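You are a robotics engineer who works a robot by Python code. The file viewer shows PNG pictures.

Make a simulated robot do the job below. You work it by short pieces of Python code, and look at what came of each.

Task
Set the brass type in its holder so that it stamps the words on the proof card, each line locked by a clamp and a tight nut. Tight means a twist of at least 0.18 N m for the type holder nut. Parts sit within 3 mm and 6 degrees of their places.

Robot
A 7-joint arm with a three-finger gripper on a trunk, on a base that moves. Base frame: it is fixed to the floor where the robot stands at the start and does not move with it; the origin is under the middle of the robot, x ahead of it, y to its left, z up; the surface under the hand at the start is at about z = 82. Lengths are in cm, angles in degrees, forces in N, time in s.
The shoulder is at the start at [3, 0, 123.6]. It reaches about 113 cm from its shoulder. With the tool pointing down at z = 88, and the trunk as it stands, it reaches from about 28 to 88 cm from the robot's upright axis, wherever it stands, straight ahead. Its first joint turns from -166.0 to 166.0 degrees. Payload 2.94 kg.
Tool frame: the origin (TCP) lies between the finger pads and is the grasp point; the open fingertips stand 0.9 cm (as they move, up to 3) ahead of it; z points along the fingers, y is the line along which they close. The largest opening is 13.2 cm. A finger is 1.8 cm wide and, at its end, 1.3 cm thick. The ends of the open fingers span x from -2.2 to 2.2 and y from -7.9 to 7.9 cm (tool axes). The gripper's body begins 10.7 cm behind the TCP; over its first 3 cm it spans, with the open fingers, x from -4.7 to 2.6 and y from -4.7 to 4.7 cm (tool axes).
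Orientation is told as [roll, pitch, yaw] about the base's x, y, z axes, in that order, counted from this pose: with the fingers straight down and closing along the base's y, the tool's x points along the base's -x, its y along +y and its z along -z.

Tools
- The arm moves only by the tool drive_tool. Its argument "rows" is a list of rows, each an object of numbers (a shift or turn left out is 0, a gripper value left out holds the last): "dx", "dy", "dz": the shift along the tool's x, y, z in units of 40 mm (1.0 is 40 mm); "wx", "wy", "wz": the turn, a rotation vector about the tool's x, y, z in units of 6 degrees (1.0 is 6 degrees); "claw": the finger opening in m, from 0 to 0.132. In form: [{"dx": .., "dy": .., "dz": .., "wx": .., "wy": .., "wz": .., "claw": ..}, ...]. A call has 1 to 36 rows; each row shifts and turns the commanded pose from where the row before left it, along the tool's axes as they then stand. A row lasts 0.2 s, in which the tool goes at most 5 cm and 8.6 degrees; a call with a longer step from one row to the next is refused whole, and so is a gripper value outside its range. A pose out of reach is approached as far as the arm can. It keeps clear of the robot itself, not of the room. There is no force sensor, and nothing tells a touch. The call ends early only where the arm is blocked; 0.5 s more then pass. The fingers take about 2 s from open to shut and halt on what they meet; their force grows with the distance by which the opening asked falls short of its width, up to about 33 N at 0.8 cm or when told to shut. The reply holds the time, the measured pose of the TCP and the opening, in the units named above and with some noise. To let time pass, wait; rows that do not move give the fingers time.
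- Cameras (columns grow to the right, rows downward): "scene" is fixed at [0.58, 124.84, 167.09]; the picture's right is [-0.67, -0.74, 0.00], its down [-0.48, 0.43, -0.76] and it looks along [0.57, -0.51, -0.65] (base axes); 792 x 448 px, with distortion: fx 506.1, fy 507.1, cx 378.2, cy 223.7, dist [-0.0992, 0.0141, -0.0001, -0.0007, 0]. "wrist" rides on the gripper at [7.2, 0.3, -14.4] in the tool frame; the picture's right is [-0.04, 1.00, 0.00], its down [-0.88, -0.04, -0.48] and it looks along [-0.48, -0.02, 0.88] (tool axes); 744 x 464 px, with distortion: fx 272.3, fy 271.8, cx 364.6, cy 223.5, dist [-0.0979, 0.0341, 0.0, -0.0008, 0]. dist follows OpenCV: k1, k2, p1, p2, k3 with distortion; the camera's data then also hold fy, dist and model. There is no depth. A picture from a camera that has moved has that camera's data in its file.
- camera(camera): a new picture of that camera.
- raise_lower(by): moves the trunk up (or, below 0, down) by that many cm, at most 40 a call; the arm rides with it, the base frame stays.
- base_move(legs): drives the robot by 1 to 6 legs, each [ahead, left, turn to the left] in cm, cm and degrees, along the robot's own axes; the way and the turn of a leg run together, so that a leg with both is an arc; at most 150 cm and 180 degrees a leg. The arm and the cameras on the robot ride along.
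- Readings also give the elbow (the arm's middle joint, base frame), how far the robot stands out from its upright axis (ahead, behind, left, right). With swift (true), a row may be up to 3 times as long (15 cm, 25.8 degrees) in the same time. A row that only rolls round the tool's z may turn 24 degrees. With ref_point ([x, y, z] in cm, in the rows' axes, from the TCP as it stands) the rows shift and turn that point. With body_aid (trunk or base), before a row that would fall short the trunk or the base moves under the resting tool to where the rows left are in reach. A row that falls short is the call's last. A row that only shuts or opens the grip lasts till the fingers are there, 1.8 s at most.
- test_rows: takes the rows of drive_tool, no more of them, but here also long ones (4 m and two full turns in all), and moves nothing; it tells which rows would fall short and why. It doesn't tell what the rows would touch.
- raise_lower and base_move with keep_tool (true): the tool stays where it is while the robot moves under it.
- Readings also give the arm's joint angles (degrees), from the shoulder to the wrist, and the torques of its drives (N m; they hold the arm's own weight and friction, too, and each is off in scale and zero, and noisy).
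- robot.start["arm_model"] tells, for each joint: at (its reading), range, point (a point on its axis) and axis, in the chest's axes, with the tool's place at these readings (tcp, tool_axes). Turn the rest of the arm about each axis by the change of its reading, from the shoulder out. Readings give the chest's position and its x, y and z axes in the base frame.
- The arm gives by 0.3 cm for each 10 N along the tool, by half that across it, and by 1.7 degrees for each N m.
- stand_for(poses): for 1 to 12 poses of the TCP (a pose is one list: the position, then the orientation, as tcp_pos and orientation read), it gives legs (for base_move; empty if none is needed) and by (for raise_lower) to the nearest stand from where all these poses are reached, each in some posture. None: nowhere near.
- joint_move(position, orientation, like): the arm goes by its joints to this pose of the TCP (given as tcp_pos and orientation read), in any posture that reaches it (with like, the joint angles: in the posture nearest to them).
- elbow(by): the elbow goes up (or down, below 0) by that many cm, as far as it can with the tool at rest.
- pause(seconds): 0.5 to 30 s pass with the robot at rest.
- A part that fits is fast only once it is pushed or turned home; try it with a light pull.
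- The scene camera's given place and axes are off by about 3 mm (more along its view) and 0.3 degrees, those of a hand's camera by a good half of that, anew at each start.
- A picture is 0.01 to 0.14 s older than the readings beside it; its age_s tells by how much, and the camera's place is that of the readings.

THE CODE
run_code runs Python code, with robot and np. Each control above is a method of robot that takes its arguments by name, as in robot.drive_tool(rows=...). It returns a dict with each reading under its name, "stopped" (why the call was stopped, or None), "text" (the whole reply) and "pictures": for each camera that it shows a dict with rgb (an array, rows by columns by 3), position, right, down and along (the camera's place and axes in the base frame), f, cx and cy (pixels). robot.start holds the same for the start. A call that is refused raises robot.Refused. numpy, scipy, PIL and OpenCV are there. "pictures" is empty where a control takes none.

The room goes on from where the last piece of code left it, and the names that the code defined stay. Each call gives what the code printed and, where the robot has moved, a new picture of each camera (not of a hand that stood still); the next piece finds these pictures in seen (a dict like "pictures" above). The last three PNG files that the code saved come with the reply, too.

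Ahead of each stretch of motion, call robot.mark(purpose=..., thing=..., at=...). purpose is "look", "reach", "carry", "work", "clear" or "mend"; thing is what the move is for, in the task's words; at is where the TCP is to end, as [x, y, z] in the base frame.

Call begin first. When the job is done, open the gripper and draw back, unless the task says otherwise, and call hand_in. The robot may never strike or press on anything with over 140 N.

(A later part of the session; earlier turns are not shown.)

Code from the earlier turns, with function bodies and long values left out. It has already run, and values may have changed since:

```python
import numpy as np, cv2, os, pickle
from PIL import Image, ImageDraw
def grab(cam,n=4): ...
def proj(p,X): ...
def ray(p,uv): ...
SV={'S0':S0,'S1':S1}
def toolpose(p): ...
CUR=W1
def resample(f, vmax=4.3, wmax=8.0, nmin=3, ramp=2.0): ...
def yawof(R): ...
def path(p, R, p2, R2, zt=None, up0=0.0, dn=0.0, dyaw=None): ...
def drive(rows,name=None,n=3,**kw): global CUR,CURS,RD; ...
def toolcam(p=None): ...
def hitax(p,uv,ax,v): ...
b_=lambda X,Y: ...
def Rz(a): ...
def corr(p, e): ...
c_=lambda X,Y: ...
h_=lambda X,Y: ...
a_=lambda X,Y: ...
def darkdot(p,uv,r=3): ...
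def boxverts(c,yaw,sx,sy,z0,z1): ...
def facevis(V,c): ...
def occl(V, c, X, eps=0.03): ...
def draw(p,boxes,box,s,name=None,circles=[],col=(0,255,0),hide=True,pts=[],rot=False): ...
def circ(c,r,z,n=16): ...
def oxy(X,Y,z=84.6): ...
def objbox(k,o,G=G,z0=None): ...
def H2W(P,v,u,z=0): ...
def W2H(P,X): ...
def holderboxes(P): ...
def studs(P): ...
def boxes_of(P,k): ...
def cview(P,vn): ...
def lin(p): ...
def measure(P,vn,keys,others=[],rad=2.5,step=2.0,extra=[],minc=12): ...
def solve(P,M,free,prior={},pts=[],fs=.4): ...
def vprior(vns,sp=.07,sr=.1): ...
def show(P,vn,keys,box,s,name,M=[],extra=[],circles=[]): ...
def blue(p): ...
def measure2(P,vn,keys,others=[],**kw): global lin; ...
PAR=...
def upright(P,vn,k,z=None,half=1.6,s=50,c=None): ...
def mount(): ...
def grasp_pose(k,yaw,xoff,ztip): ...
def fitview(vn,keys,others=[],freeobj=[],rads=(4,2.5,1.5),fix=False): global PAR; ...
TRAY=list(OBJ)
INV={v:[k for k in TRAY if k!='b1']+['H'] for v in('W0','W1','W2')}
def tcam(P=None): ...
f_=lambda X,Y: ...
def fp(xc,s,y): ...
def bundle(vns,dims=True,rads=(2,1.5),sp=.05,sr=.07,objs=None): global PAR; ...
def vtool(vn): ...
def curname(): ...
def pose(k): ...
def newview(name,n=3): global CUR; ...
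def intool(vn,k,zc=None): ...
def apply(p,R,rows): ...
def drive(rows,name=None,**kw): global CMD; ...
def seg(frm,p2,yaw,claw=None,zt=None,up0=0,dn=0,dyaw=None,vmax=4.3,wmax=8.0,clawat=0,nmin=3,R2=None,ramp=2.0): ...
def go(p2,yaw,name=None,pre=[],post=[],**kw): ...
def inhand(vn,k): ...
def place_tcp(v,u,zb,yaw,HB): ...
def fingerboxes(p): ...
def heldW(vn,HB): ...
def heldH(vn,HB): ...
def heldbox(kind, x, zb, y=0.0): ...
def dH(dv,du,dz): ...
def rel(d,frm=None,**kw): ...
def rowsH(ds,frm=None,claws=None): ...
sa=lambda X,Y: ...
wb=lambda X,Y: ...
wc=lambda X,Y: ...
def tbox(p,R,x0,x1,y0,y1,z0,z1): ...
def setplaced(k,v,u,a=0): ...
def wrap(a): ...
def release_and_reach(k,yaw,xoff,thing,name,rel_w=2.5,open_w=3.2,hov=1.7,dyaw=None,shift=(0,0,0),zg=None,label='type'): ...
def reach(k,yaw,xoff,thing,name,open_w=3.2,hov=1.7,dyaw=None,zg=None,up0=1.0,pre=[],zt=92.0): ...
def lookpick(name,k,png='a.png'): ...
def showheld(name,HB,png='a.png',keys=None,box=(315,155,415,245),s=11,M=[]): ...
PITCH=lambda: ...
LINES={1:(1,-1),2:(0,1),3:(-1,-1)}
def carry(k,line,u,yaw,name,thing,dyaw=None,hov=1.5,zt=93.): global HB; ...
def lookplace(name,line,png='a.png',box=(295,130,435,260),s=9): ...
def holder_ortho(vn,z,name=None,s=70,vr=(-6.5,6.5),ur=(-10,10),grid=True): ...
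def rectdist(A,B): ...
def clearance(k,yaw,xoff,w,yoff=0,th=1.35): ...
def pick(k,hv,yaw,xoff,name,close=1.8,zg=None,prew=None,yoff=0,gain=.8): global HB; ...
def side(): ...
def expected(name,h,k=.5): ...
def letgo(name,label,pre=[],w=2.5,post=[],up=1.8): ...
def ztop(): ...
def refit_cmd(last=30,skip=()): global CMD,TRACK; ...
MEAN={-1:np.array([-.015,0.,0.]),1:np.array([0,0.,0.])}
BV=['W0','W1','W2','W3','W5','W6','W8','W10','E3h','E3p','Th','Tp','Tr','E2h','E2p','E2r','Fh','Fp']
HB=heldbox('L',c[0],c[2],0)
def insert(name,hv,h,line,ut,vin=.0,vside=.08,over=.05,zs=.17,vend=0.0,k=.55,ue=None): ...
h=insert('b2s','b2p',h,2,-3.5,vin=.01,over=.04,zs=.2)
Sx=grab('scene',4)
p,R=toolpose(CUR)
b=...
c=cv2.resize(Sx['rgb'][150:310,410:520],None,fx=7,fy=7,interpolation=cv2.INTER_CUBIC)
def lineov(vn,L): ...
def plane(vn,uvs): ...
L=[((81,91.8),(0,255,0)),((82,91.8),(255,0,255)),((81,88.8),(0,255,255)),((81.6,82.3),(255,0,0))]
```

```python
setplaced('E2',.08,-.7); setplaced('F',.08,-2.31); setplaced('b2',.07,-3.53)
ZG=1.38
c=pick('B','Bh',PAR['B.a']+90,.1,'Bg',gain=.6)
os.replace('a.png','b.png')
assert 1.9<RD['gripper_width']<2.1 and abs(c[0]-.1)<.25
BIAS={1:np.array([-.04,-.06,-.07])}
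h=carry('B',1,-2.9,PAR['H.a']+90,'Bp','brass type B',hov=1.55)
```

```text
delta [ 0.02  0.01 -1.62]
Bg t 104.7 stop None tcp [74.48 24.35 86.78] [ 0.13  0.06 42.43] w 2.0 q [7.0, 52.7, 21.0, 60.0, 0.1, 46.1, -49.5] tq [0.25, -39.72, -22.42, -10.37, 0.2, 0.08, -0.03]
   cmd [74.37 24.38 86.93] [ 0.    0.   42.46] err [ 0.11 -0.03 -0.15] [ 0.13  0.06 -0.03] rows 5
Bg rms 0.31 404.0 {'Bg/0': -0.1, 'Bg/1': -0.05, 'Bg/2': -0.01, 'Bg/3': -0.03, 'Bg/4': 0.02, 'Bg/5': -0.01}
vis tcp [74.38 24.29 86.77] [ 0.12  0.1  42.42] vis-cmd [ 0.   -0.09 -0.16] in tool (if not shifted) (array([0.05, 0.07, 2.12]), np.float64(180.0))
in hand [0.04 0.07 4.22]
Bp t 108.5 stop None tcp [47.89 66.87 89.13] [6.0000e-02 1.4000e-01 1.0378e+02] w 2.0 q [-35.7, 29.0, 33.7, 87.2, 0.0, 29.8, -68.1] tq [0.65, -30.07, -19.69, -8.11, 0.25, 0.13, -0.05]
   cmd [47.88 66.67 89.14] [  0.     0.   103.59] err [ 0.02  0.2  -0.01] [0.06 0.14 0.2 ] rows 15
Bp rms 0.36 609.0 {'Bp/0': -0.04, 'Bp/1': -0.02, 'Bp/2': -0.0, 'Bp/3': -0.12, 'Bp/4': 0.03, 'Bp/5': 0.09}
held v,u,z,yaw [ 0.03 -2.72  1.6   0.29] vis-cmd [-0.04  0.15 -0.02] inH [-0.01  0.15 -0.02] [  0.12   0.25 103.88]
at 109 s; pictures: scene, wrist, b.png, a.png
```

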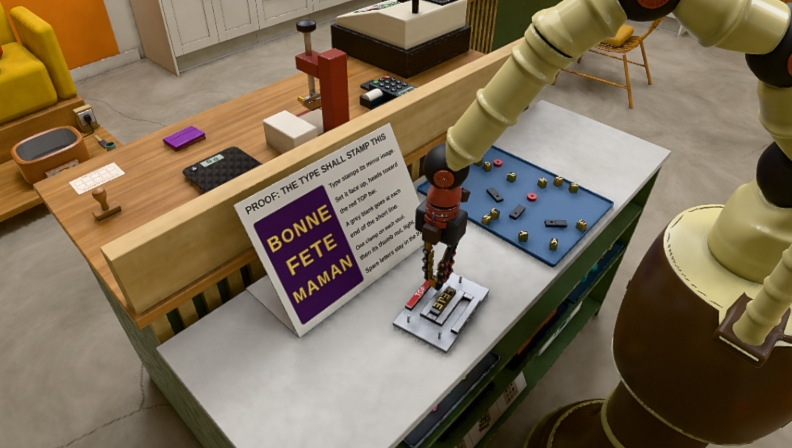

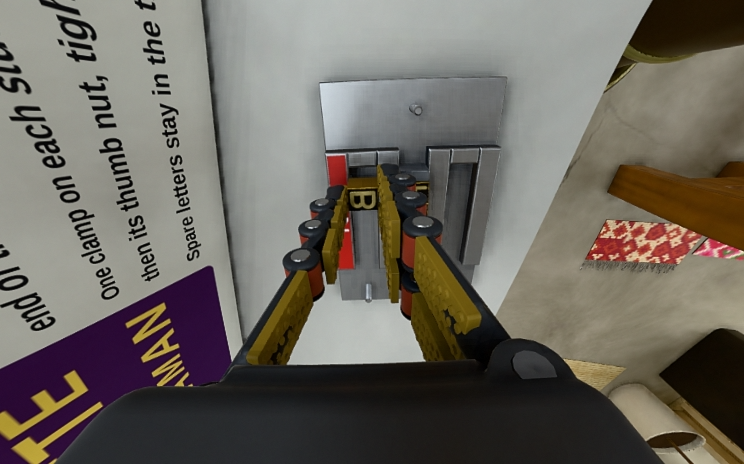

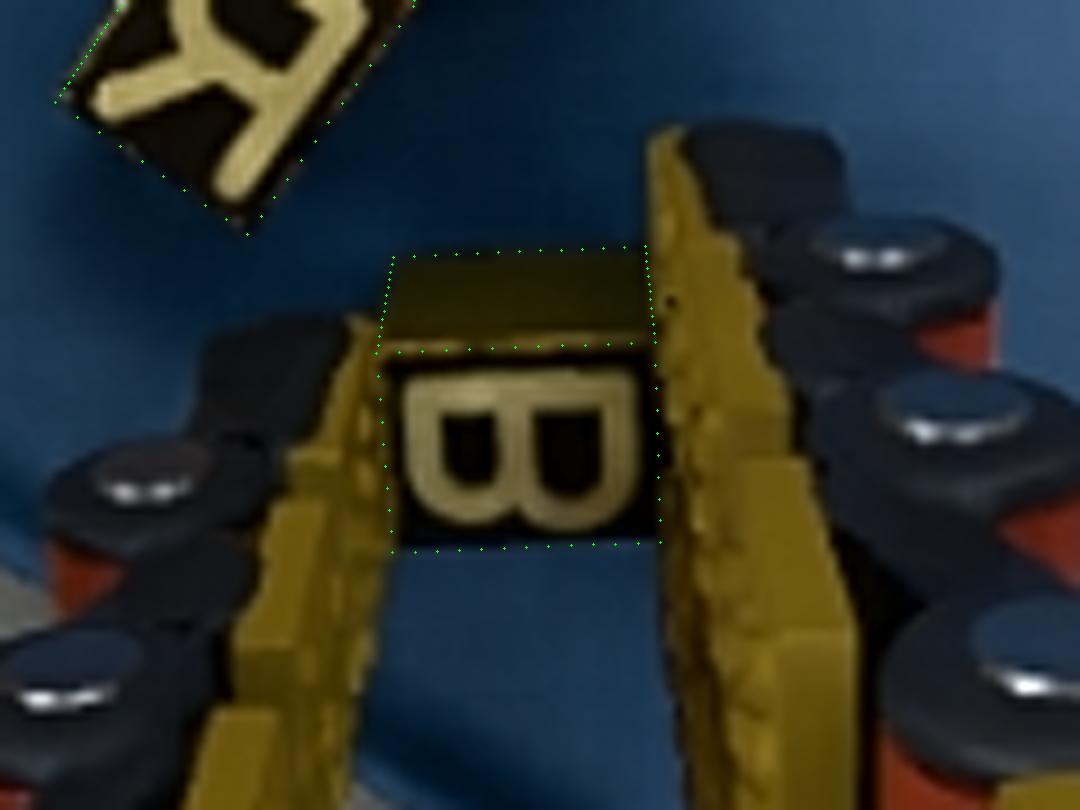

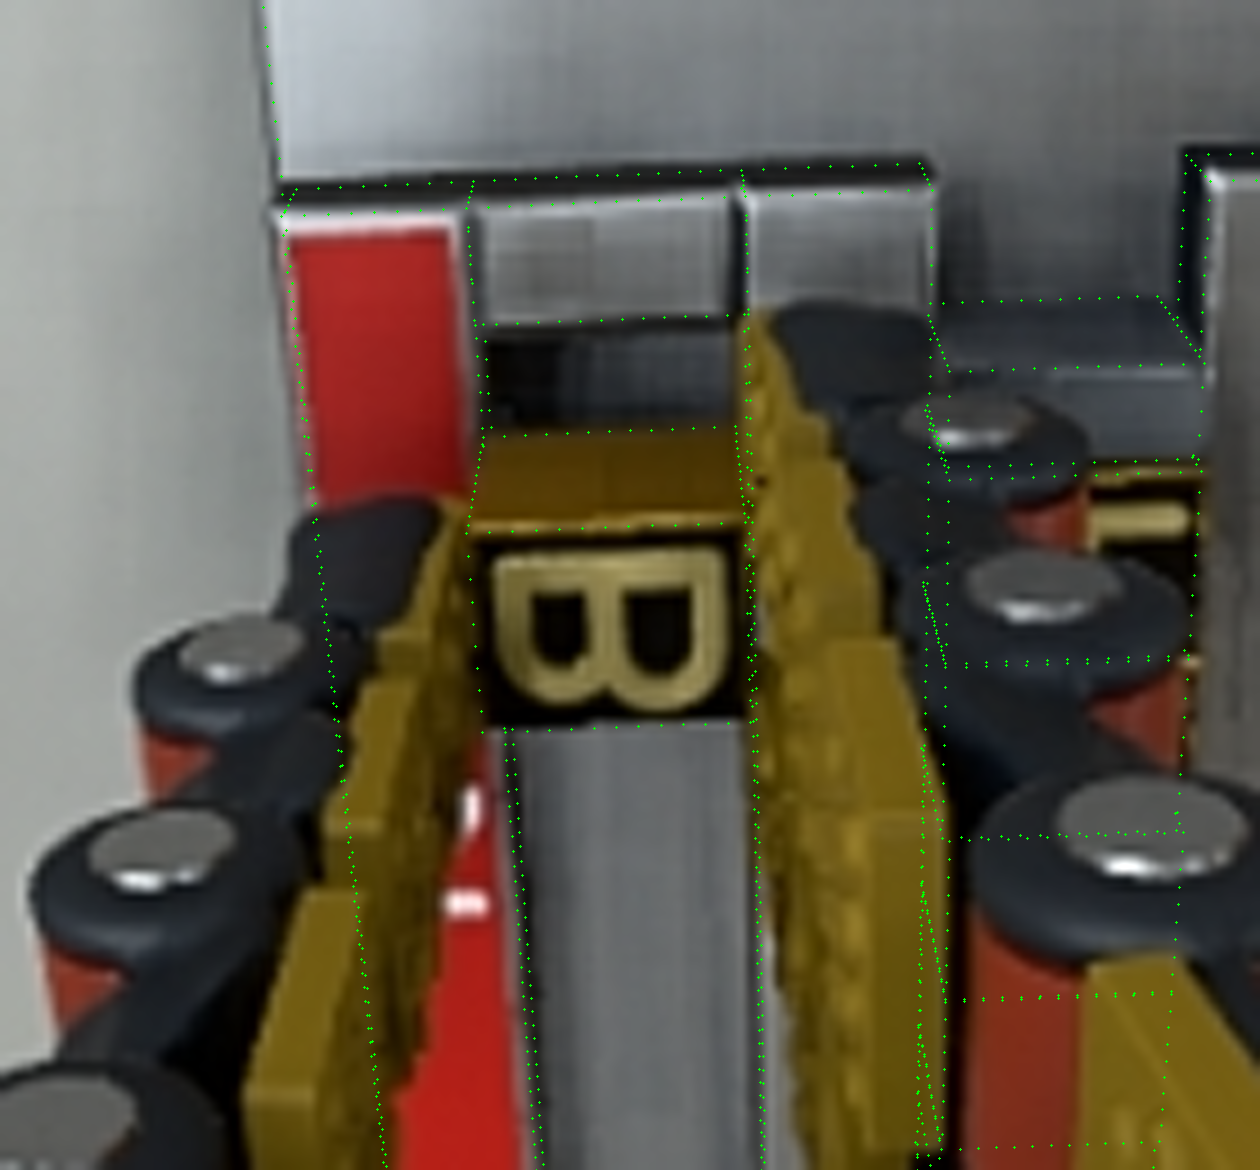

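```python
h=insert('Bs','Bp',h,1,-3.29,vin=0,vside=-.01,vend=-.02,over=.04,zs=.2)
```

```text
expected now [ 0.02 -2.81  1.58]
Bs t 110.3 stop None tcp [48.03 66.26 87.67] [ 4.0000e-02 -5.0000e-02  1.0373e+02] w 2.0 q [-35.1, 30.1, 34.3, 86.8, 0.3, 28.4, -68.9] tq [1.54, -31.09, -18.8, -7.04, -0.04, 0.09, -0.03]
   cmd [48.   66.16 87.76] [  0.     0.   103.59] err [ 0.04  0.1  -0.09] [ 0.04 -0.05  0.14] rows 8
Bs rms 0.37 686.0 {'Bs/0': -0.02, 'Bs/1': 0.04, 'Bs/2': 0.02, 'Bs/3': -0.11, 'Bs/4': 0.01, 'Bs/5': 0.13}
held v,u,z,yaw [ 0.07 -3.27  0.16  0.26] vis-cmd [ 0.    0.11 -0.08] inH [ 0.03  0.11 -0.08] [8.0000e-02 5.0000e-02 1.0385e+02]
at 110 s; pictures: scene, wrist, a.png
```

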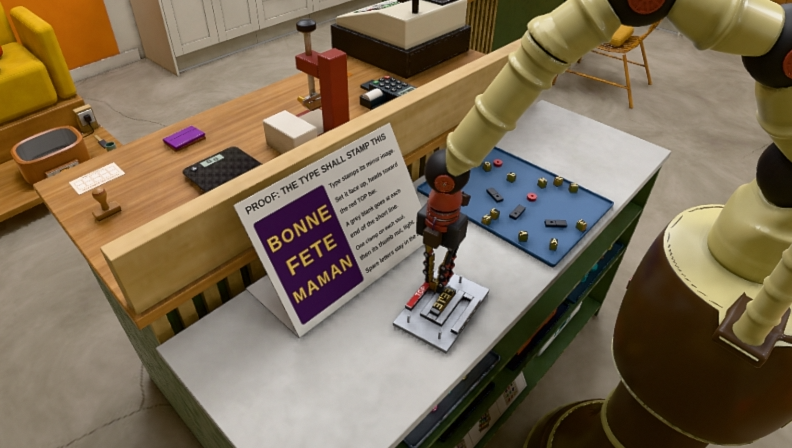

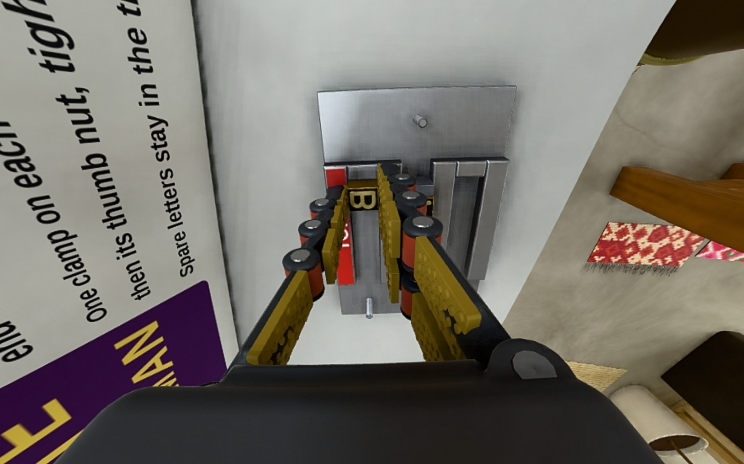

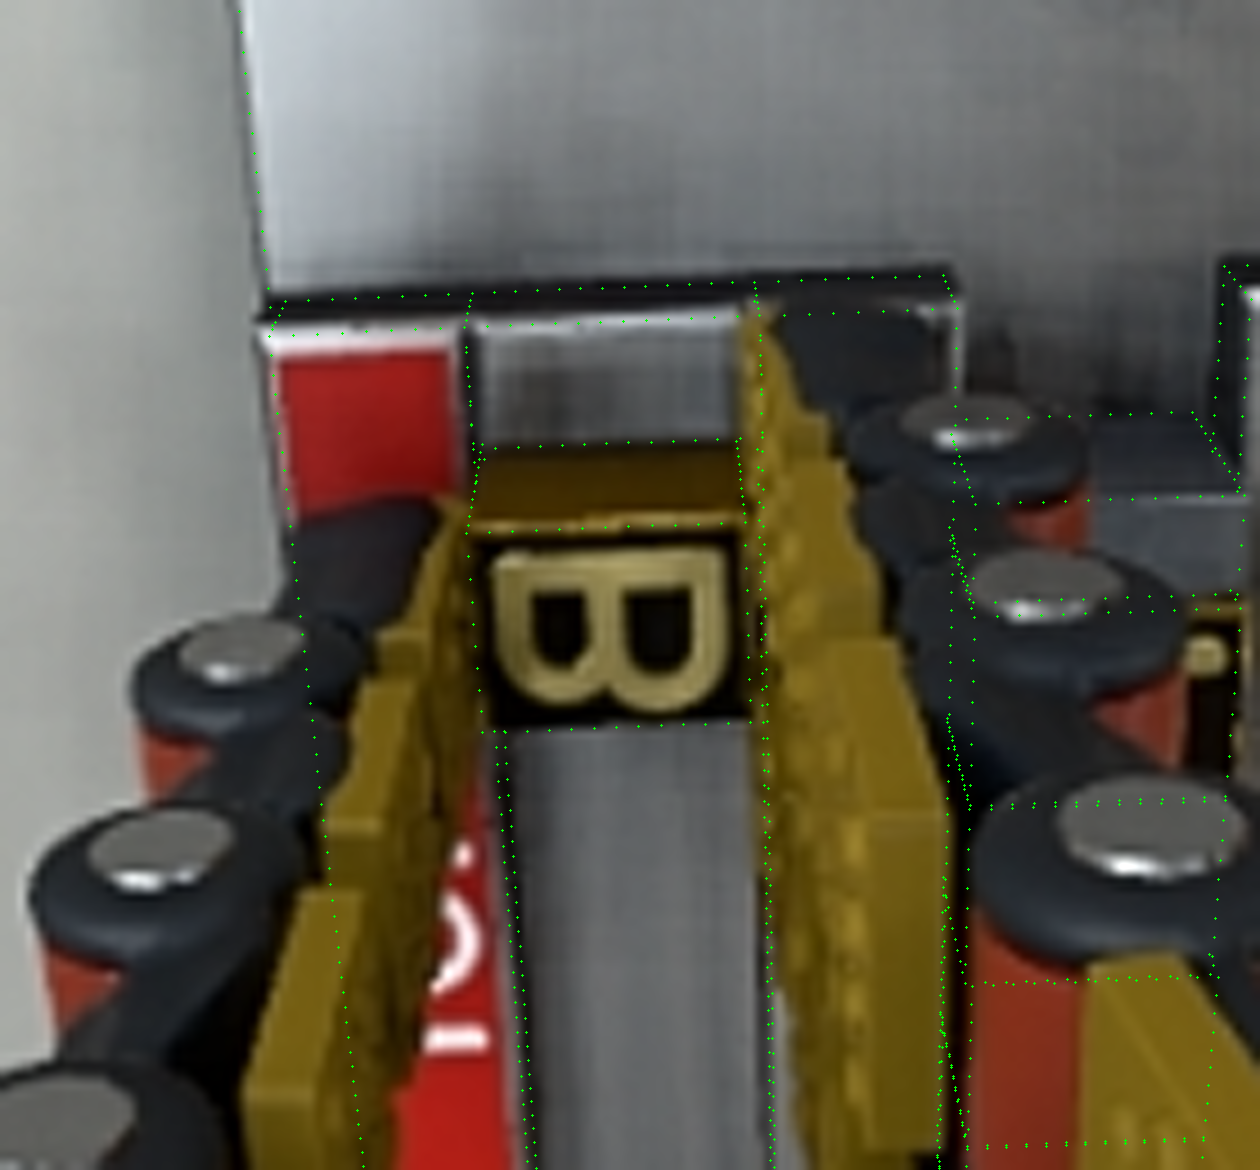

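```python
setplaced('B',PITCH()+0,-3.28)
letgo('Br','brass type B',pre=rowsH([(-.06,0,-.04),(0,0,-.13)]),w=2.37)
holder_ortho('Br',ztop(),'b.png',s=110,vr=(-2,6),ur=(-6,5))
INV['Bh']=list(TRAY)+['B']; INV['b2h']=list(TRAY)+['B','b2']
BV+=['Bh','Bp']; bundle(BV,rads=(1.5,))
print(pose('O'),pose('R'),pose('M2'))
for xo in(0,-.3,-.5,-.65): print(xo,[clearance('O',PAR['O.a']+90,xo,w,th=1.33)[0] for w in(2.4,2.6)])
Image.fromarray(np.hstack([upright(PAR,'Bh',k,z=PAR['zt']+PAR['lz']+.2,half=1.5,s=100) for k in['M2','O']])).save('c.png')
```

```text
Brd t 111.1 stop None tcp [47.9  66.38 87.66] [ 1.0000e-02 -2.7000e-01  1.0369e+02] w 2.0 q [-35.0, 30.1, 34.4, 86.9, 0.6, 28.2, -69.3] tq [2.96, -29.35, -17.69, -6.2, -0.32, 0.43, -0.06]
   cmd [47.94 66.14 87.59] [  0.     0.   103.59] err [-0.04  0.24  0.08] [ 0.01 -0.27  0.11] rows 2
Br t 112.4 stop None tcp [47.96 66.09 89.31] [ 6.0000e-02 -1.6000e-01  1.0374e+02] w 2.41 q [-34.9, 29.3, 32.1, 89.2, 0.5, 29.1, -69.2] tq [0.45, -29.57, -19.26, -7.83, 0.26, 0.15, -0.04]
   cmd [47.94 66.14 89.39] [  0.     0.   103.59] err [ 0.02 -0.05 -0.08] [ 0.06 -0.16  0.15] rows 5
Br rms 0.37 699.0 {'Br/0': -0.04, 'Br/1': -0.03, 'Br/2': -0.03, 'Br/3': -0.14, 'Br/4': 0.02, 'Br/5': 0.05}
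rms 0.28778094525018344 15339.0
{'m0': 0.2, 'm1': 0.01, 'm2': 0.23, 'm3': -0.01, 'm4': -0.29, 'm5': 0.05, 'tipz': 2.83, 'padw': 0.87, 'H.x': 43.59, 'H.y': 68.53, 'H.a': 13.58, 'zt': 82.55, 'lh': 1.98, 'lw': 1.57, 'lz': 2.1, 'bw': 0.78, 'bz': 1.92, 'cl': 5.33, 'cw': 1.98, 'cz': 0.95, 'zp': 83.07, 'pl': 19.52, 'pw': 12.74, 'pt': 0.85, 'wl': 10.23, 'ww': 1.47, 'chw': 2.21, 'wh': 0.94, 'st': 0.96}
W0 [0.07, 0.04, -0.03, -0.01, -0.09, 0.04]
W1 [0.01, -0.03, 0.01, -0.03, -0.02, 0.01]
W2 [0.11, 0.06, -0.04, -0.01, -0.08, -0.01]
W3 [-0.01, -0.01, -0.14, -0.06, 0.01, 0.13]
W5 [-0.03, 0.04, 0.06, -0.04, 0.03, -0.02]
W6 [0.07, 0.0, -0.02, -0.03, -0.03, -0.02]
W8 [0.02, 0.05, 0.06, 0.03, -0.02, 0.0]
W10 [0.0, 0.03, 0.01, 0.02, -0.0, 0.02]
E3h [0.07, -0.03, 0.03, -0.02, -0.06, -0.02]
E3p [-0.02, -0.05, 0.03, -0.04, 0.0, -0.02]
Th [-0.04, -0.01, -0.05, 0.03, -0.05, 0.03]
Tp [0.09, 0.03, 0.05, 0.01, -0.08, -0.01]
Tr [-0.05, 0.03, 0.03, 0.02, 0.01, -0.03]
E2h [-0.07, 0.02, -0.01, 0.02, 0.04, 0.02]
E2p [-0.05, -0.01, 0.02, -0.03, 0.0, -0.05]
E2r [-0.09, 0.05, 0.02, 0.01, 0.03, -0.01]
Fh [0.01, -0.01, 0.05, -0.05, -0.07, -0.06]
Fp [0.01, -0.06, -0.01, -0.1, -0.02, -0.01]
Bh [-0.03, -0.06, -0.07, -0.06, 0.01, -0.04]
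Bp [-0.04, -0.02, 0.0, -0.06, 0.03, 0.06]
[69.75, 21.22, -19.7] [73.37, 20.94, 182.93] [70.24, 33.78, 36.04]
0 [(np.float64(-0.08), 'single', 'R'), (np.float64(-0.17), 'single', 'R')]
-0.3 [(np.float64(0.04), 'single', 'R'), (np.float64(-0.05), 'single', 'R')]
-0.5 [(np.float64(0.11), 'single', 'R'), (np.float64(0.02), 'single', 'R')]
-0.65 [(np.float64(0.17), 'single', 'R'), (np.float64(0.08), 'single', 'R')]
at 112 s; pictures: scene, wrist, b.png, c.png
```

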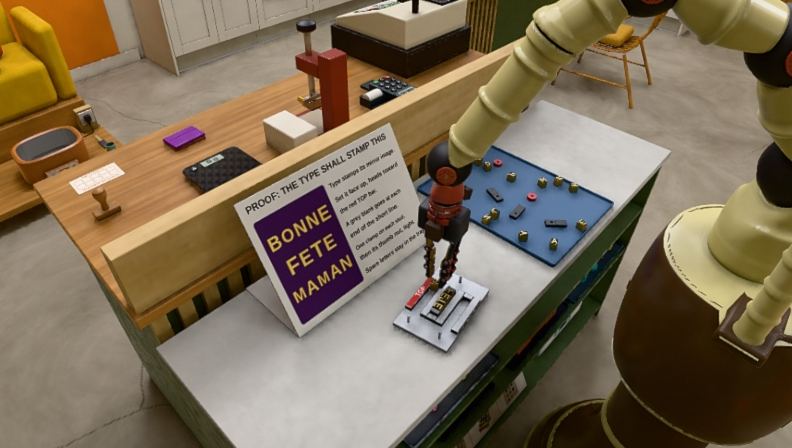

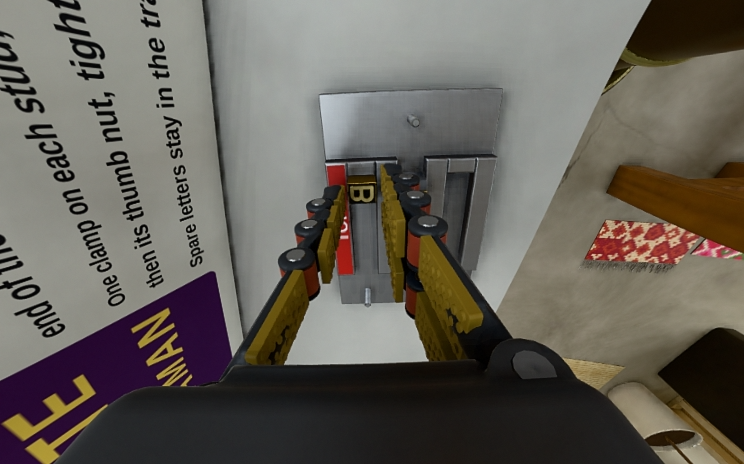

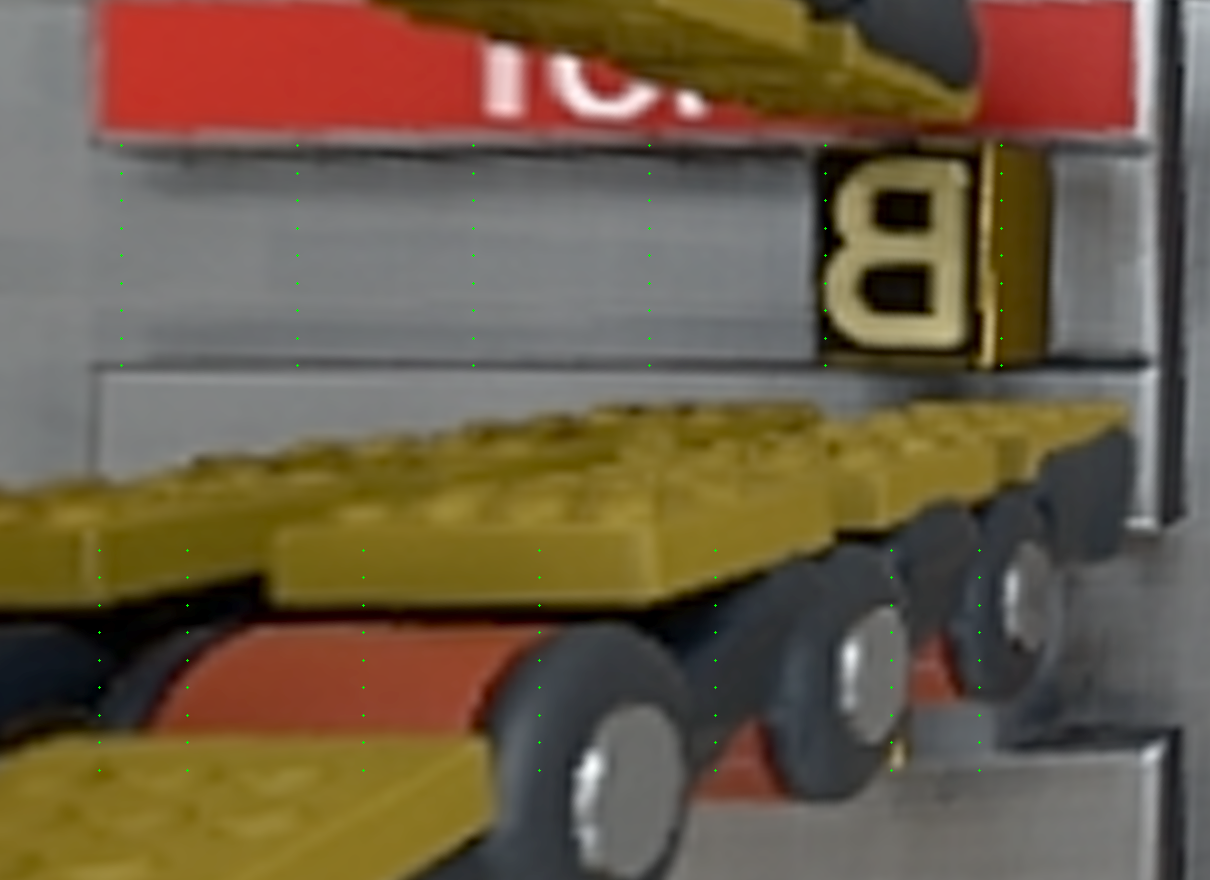

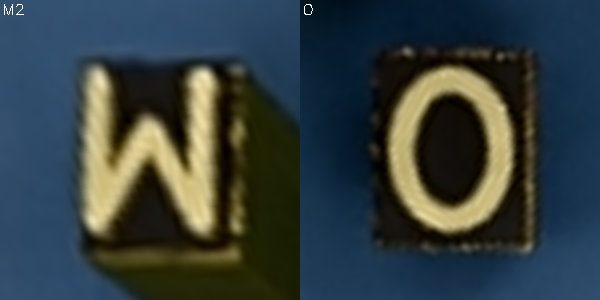

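```python
PAR['M2.a']+=180; setplaced('B',PITCH(),-3.23)
reach('O',PAR['O.a']+90,-.65,'brass type O','Oh',open_w=None)
lookpick('Oh','O')
fitview('Oh',['R'],freeobj=['R'],others=['O'],fix=True,rads=(2,1.5))
print(clearance('O',PAR['O.a']+90,-.65,2.4,th=1.33))
```

```text
Oh t 116.4 stop None tcp [69.57 20.53 88.56] [-5.000e-02 -1.500e-01  7.037e+01] w 2.41 q [10.7, 44.8, 24.3, 68.8, 0.4, 41.7, -81.3] tq [0.03, -37.33, -21.69, -9.55, 0.13, 0.11, 0.03]
   cmd [69.53 20.61 88.58] [ 0.   0.  70.3] err [ 0.04 -0.08 -0.02] [-0.05 -0.15  0.07] rows 15
Oh rms 0.26 530.0 {'Oh/0': 0.07, 'Oh/1': -0.04, 'Oh/2': 0.05, 'Oh/3': 0.09, 'Oh/4': 0.09, 'Oh/5': -0.02}
Oh rms 0.23 30.0 {'O.x': 69.72, 'O.y': 21.24, 'O.a': -20.79}
vis tcp [69.62 20.51 88.62] [ 6.000e-02 -2.100e-01  7.035e+01] vis-cmd [ 0.09 -0.1   0.04] in tool (array([-0.7 ,  0.15,  3.97]), np.float64(-178.9))
Traceback (most recent call last):
  File "code58", line 5, in <module>
    fitview('Oh',['R'],freeobj=['R'],others=['O'],fix=True,rads=(2,1.5))
    ~~~~~~~^^^^^^^^^^^^^^^^^^^^^^^^^^^^^^^^^^^^^^^^^^^^^^^^^^^^^^^^^^^^^
  File "code15", line 17, in fitview
    PAR=solve(PAR,M,list(pr),pr)
  File "code13", line 91, in solve
    r=res(x); J=np.stack([(res(x+np.eye(len(x))[i]*1e-4)-r)/1e-4 for i in range(len(x))],1)
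  File "code13", line 86, in res
    r=np.concatenate(r); r=np.sign(r)*fs*np.sqrt(np.log1p((r/fs)**2))
ValueError: need at least one array to concatenate
at 116 s; pictures: scene, wrist, a.png
```

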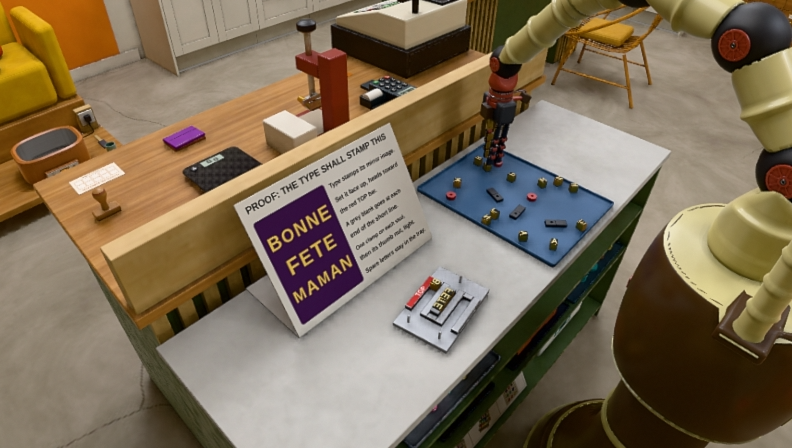

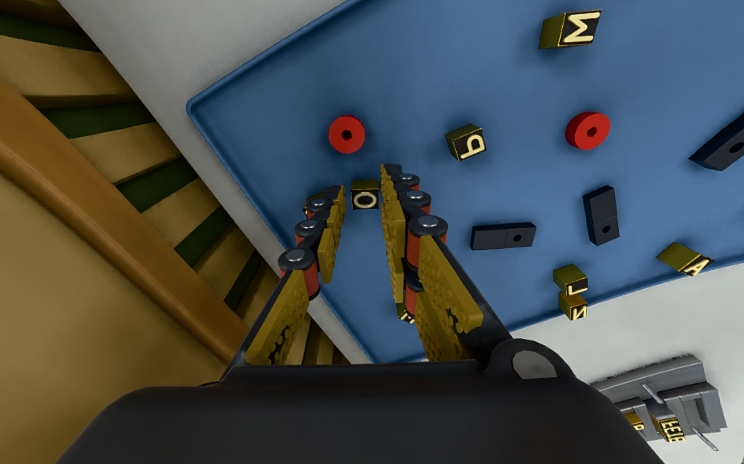

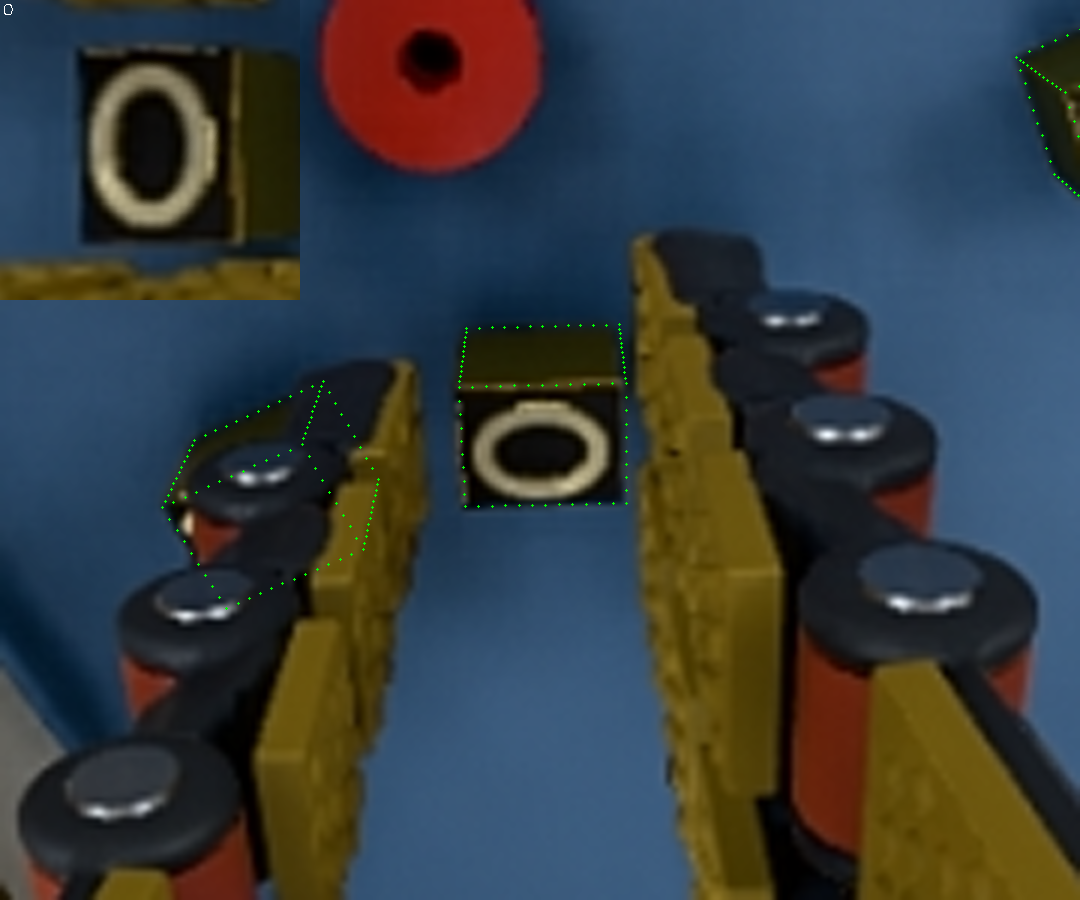

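```python
PAR['O.a']=-20.2
c=pick('O','Oh',PAR['O.a']+90,-.68,'Og',gain=.65)
```

```text
delta [-0.11  0.05 -1.72]
Og t 118.2 stop None tcp [69.56 20.68 86.76] [ 0.28 -0.11 69.8 ] w 1.98 q [10.6, 46.4, 24.7, 68.0, 0.3, 40.7, -80.7] tq [-0.03, -37.07, -21.99, -10.01, 0.13, 0.11, 0.02]
   cmd [69.43 20.66 86.86] [ 0.   0.  69.8] err [ 0.14  0.01 -0.09] [ 0.28 -0.11  0.  ] rows 5
Og rms 0.26 493.0 {'Og/0': -0.06, 'Og/1': -0.04, 'Og/2': 0.0, 'Og/3': 0.06, 'Og/4': 0.05, 'Og/5': 0.05}
vis tcp [69.48 20.65 86.77] [ 0.35 -0.15 69.85] vis-cmd [ 0.06 -0.01 -0.09] in tool (if not shifted) (array([-0.62, -0.03,  2.12]), np.float64(-179.9))
in hand [-0.62 -0.04  4.22]
at 118 s; pictures: scene, wrist, a.png
```

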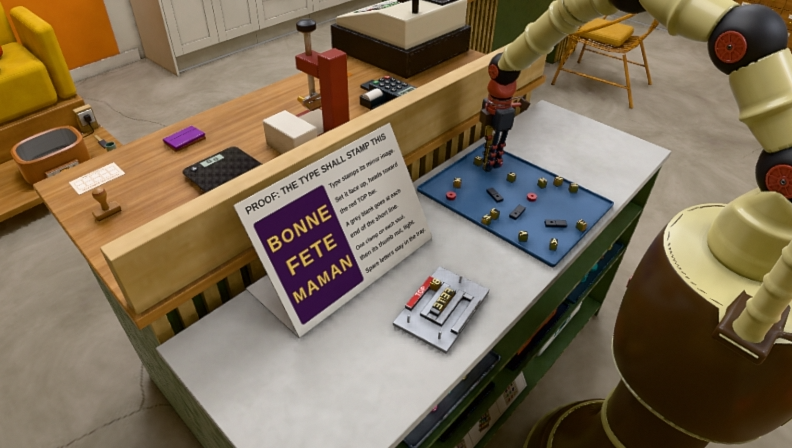

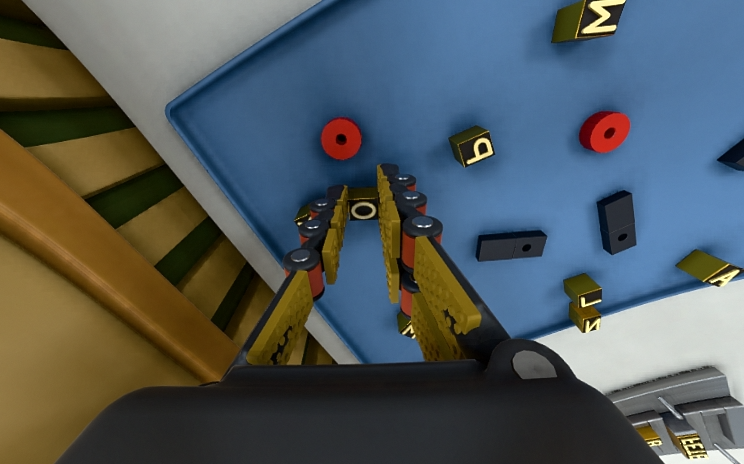

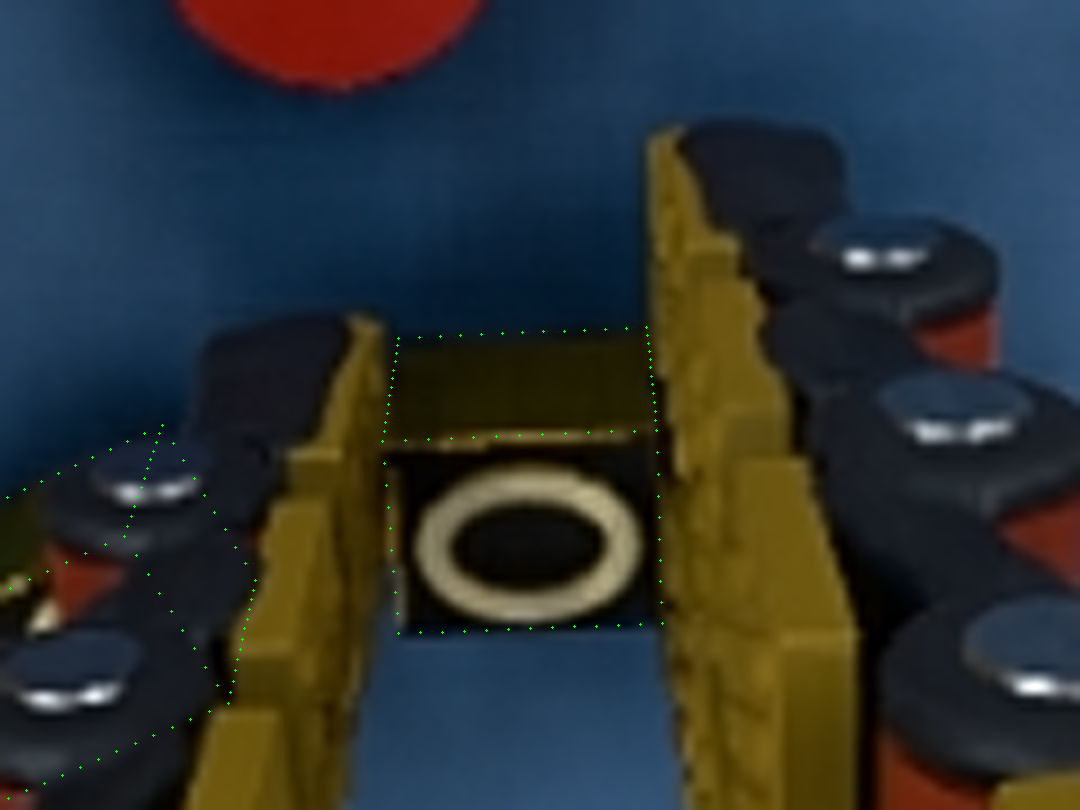

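```python
h=carry('O',1,-1.15,PAR['H.a']-90,'Op','brass type O',hov=1.58)
```

```text
Op t 123.6 stop None tcp [47.4  68.97 89.12] [-1.800e-01  1.000e-02 -7.649e+01] w 1.98 q [-37.6, 30.3, 33.0, 86.0, 0.2, 30.6, 113.9] tq [0.2, -31.65, -19.5, -7.88, 0.21, -0.06, -0.05]
   cmd [47.29 68.88 89.1 ] [  0.     0.   -76.42] err [0.11 0.09 0.02] [-0.18  0.01 -0.07] rows 22
Op rms 0.34 780.0 {'Op/0': -0.01, 'Op/1': -0.01, 'Op/2': -0.13, 'Op/3': 0.05, 'Op/4': -0.03, 'Op/5': 0.06}
held v,u,z,yaw [ 0.11 -1.08  1.47 -0.01] vis-cmd [ 0.11  0.1  -0.11] inH [ 0.13  0.07 -0.11] [-1.400e-01  5.000e-02 -7.643e+01]
at 124 s; pictures: scene, wrist, a.png
```

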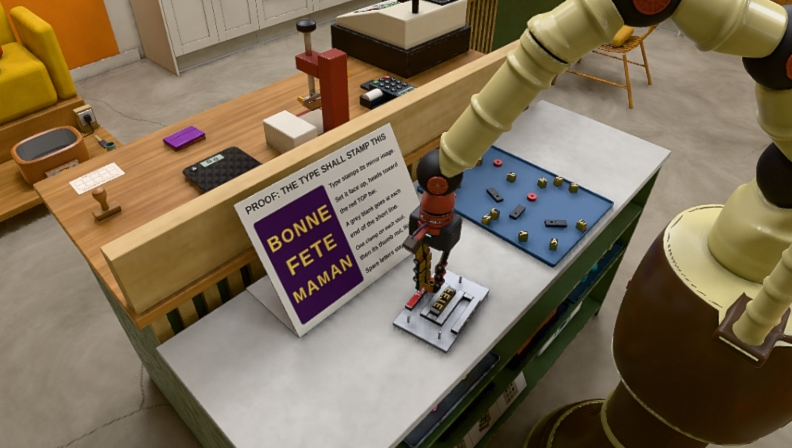

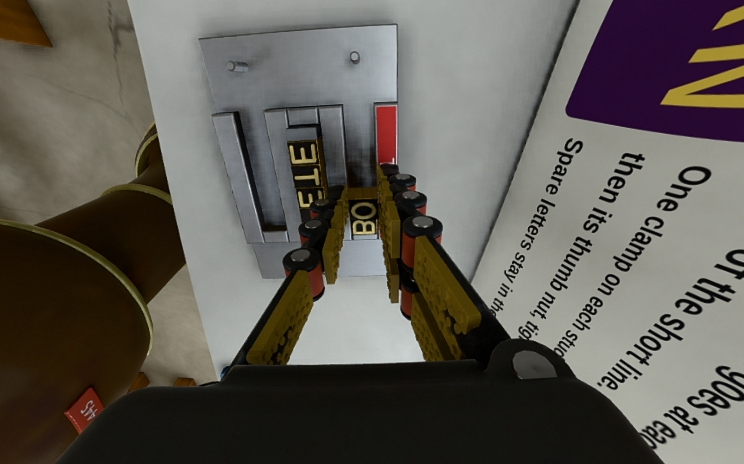

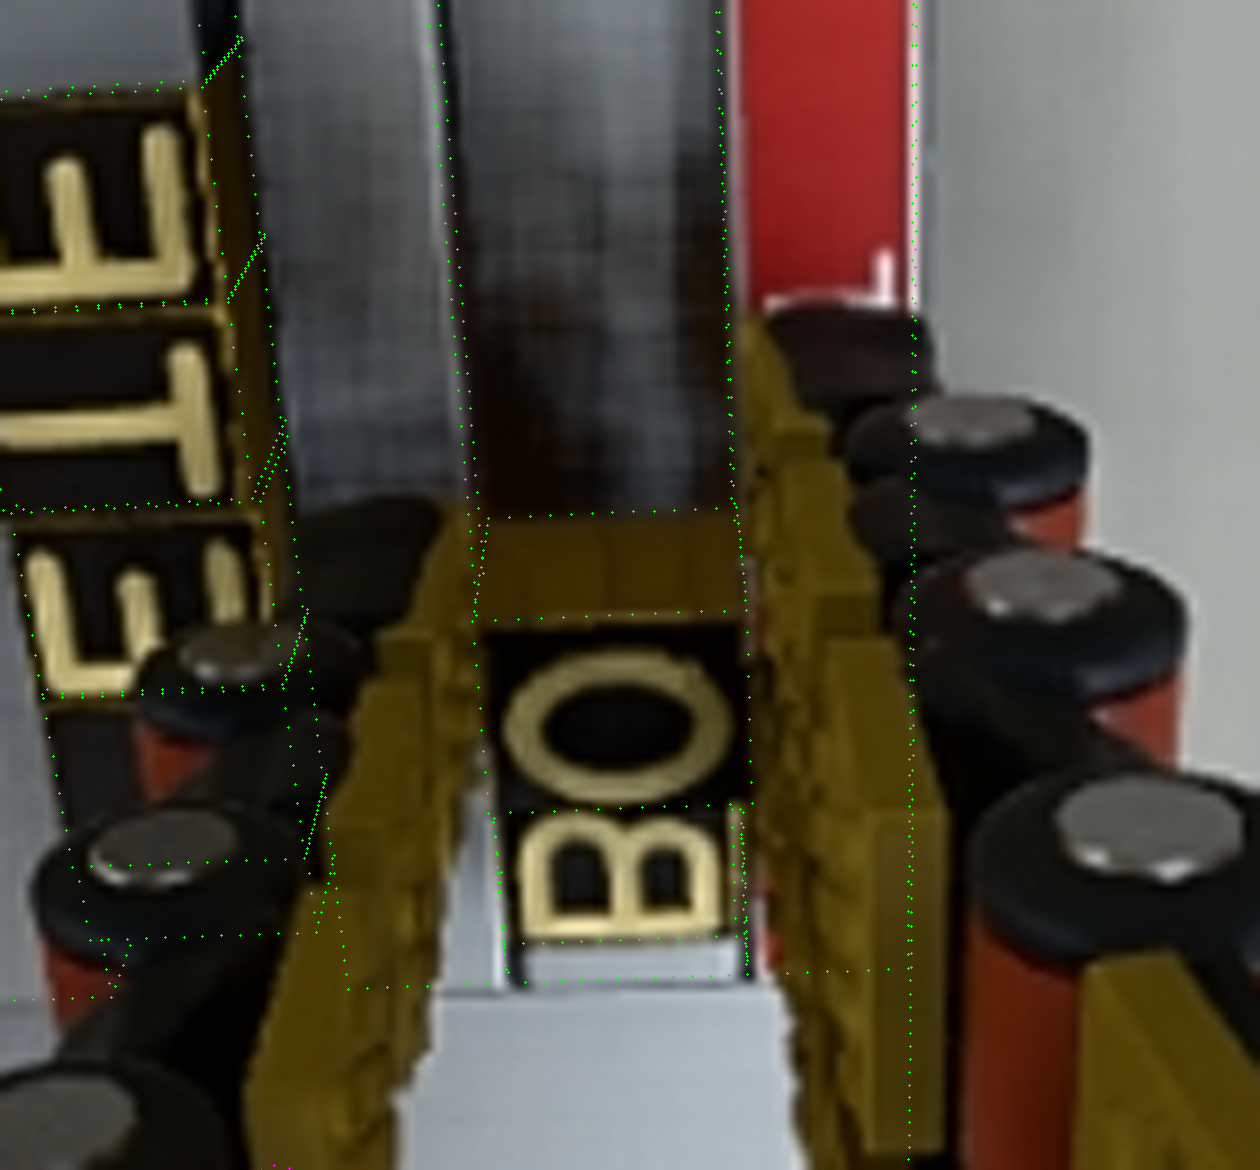

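```python
h=insert('Os','Op',h,1,-1.66,vin=0.01,vside=.09,vend=.01,over=.04,zs=.2)
```

```text
expected now [ 0.05 -1.11  1.52]
Os t 125.4 stop None tcp [47.36 68.51 87.66] [-5.00e-02  8.00e-02 -7.64e+01] w 1.98 q [-37.1, 31.1, 33.6, 85.8, 0.3, 29.2, 113.3] tq [1.32, -30.46, -18.25, -6.46, -0.01, 0.26, 0.02]
   cmd [47.39 68.3  87.78] [  0.     0.   -76.42] err [-0.03  0.21 -0.12] [-0.05  0.08  0.01] rows 8
Os rms 0.34 841.0 {'Os/0': 0.03, 'Os/1': -0.04, 'Os/2': 0.04, 'Os/3': -0.03, 'Os/4': -0.04, 'Os/5': 0.02}
held v,u,z,yaw [ 0.   -1.58  0.19  0.04] vis-cmd [ 0.    0.16 -0.07] inH [ 0.04  0.16 -0.07] [-2.000e-02  4.000e-02 -7.638e+01]
at 125 s; pictures: scene, wrist, a.png
```

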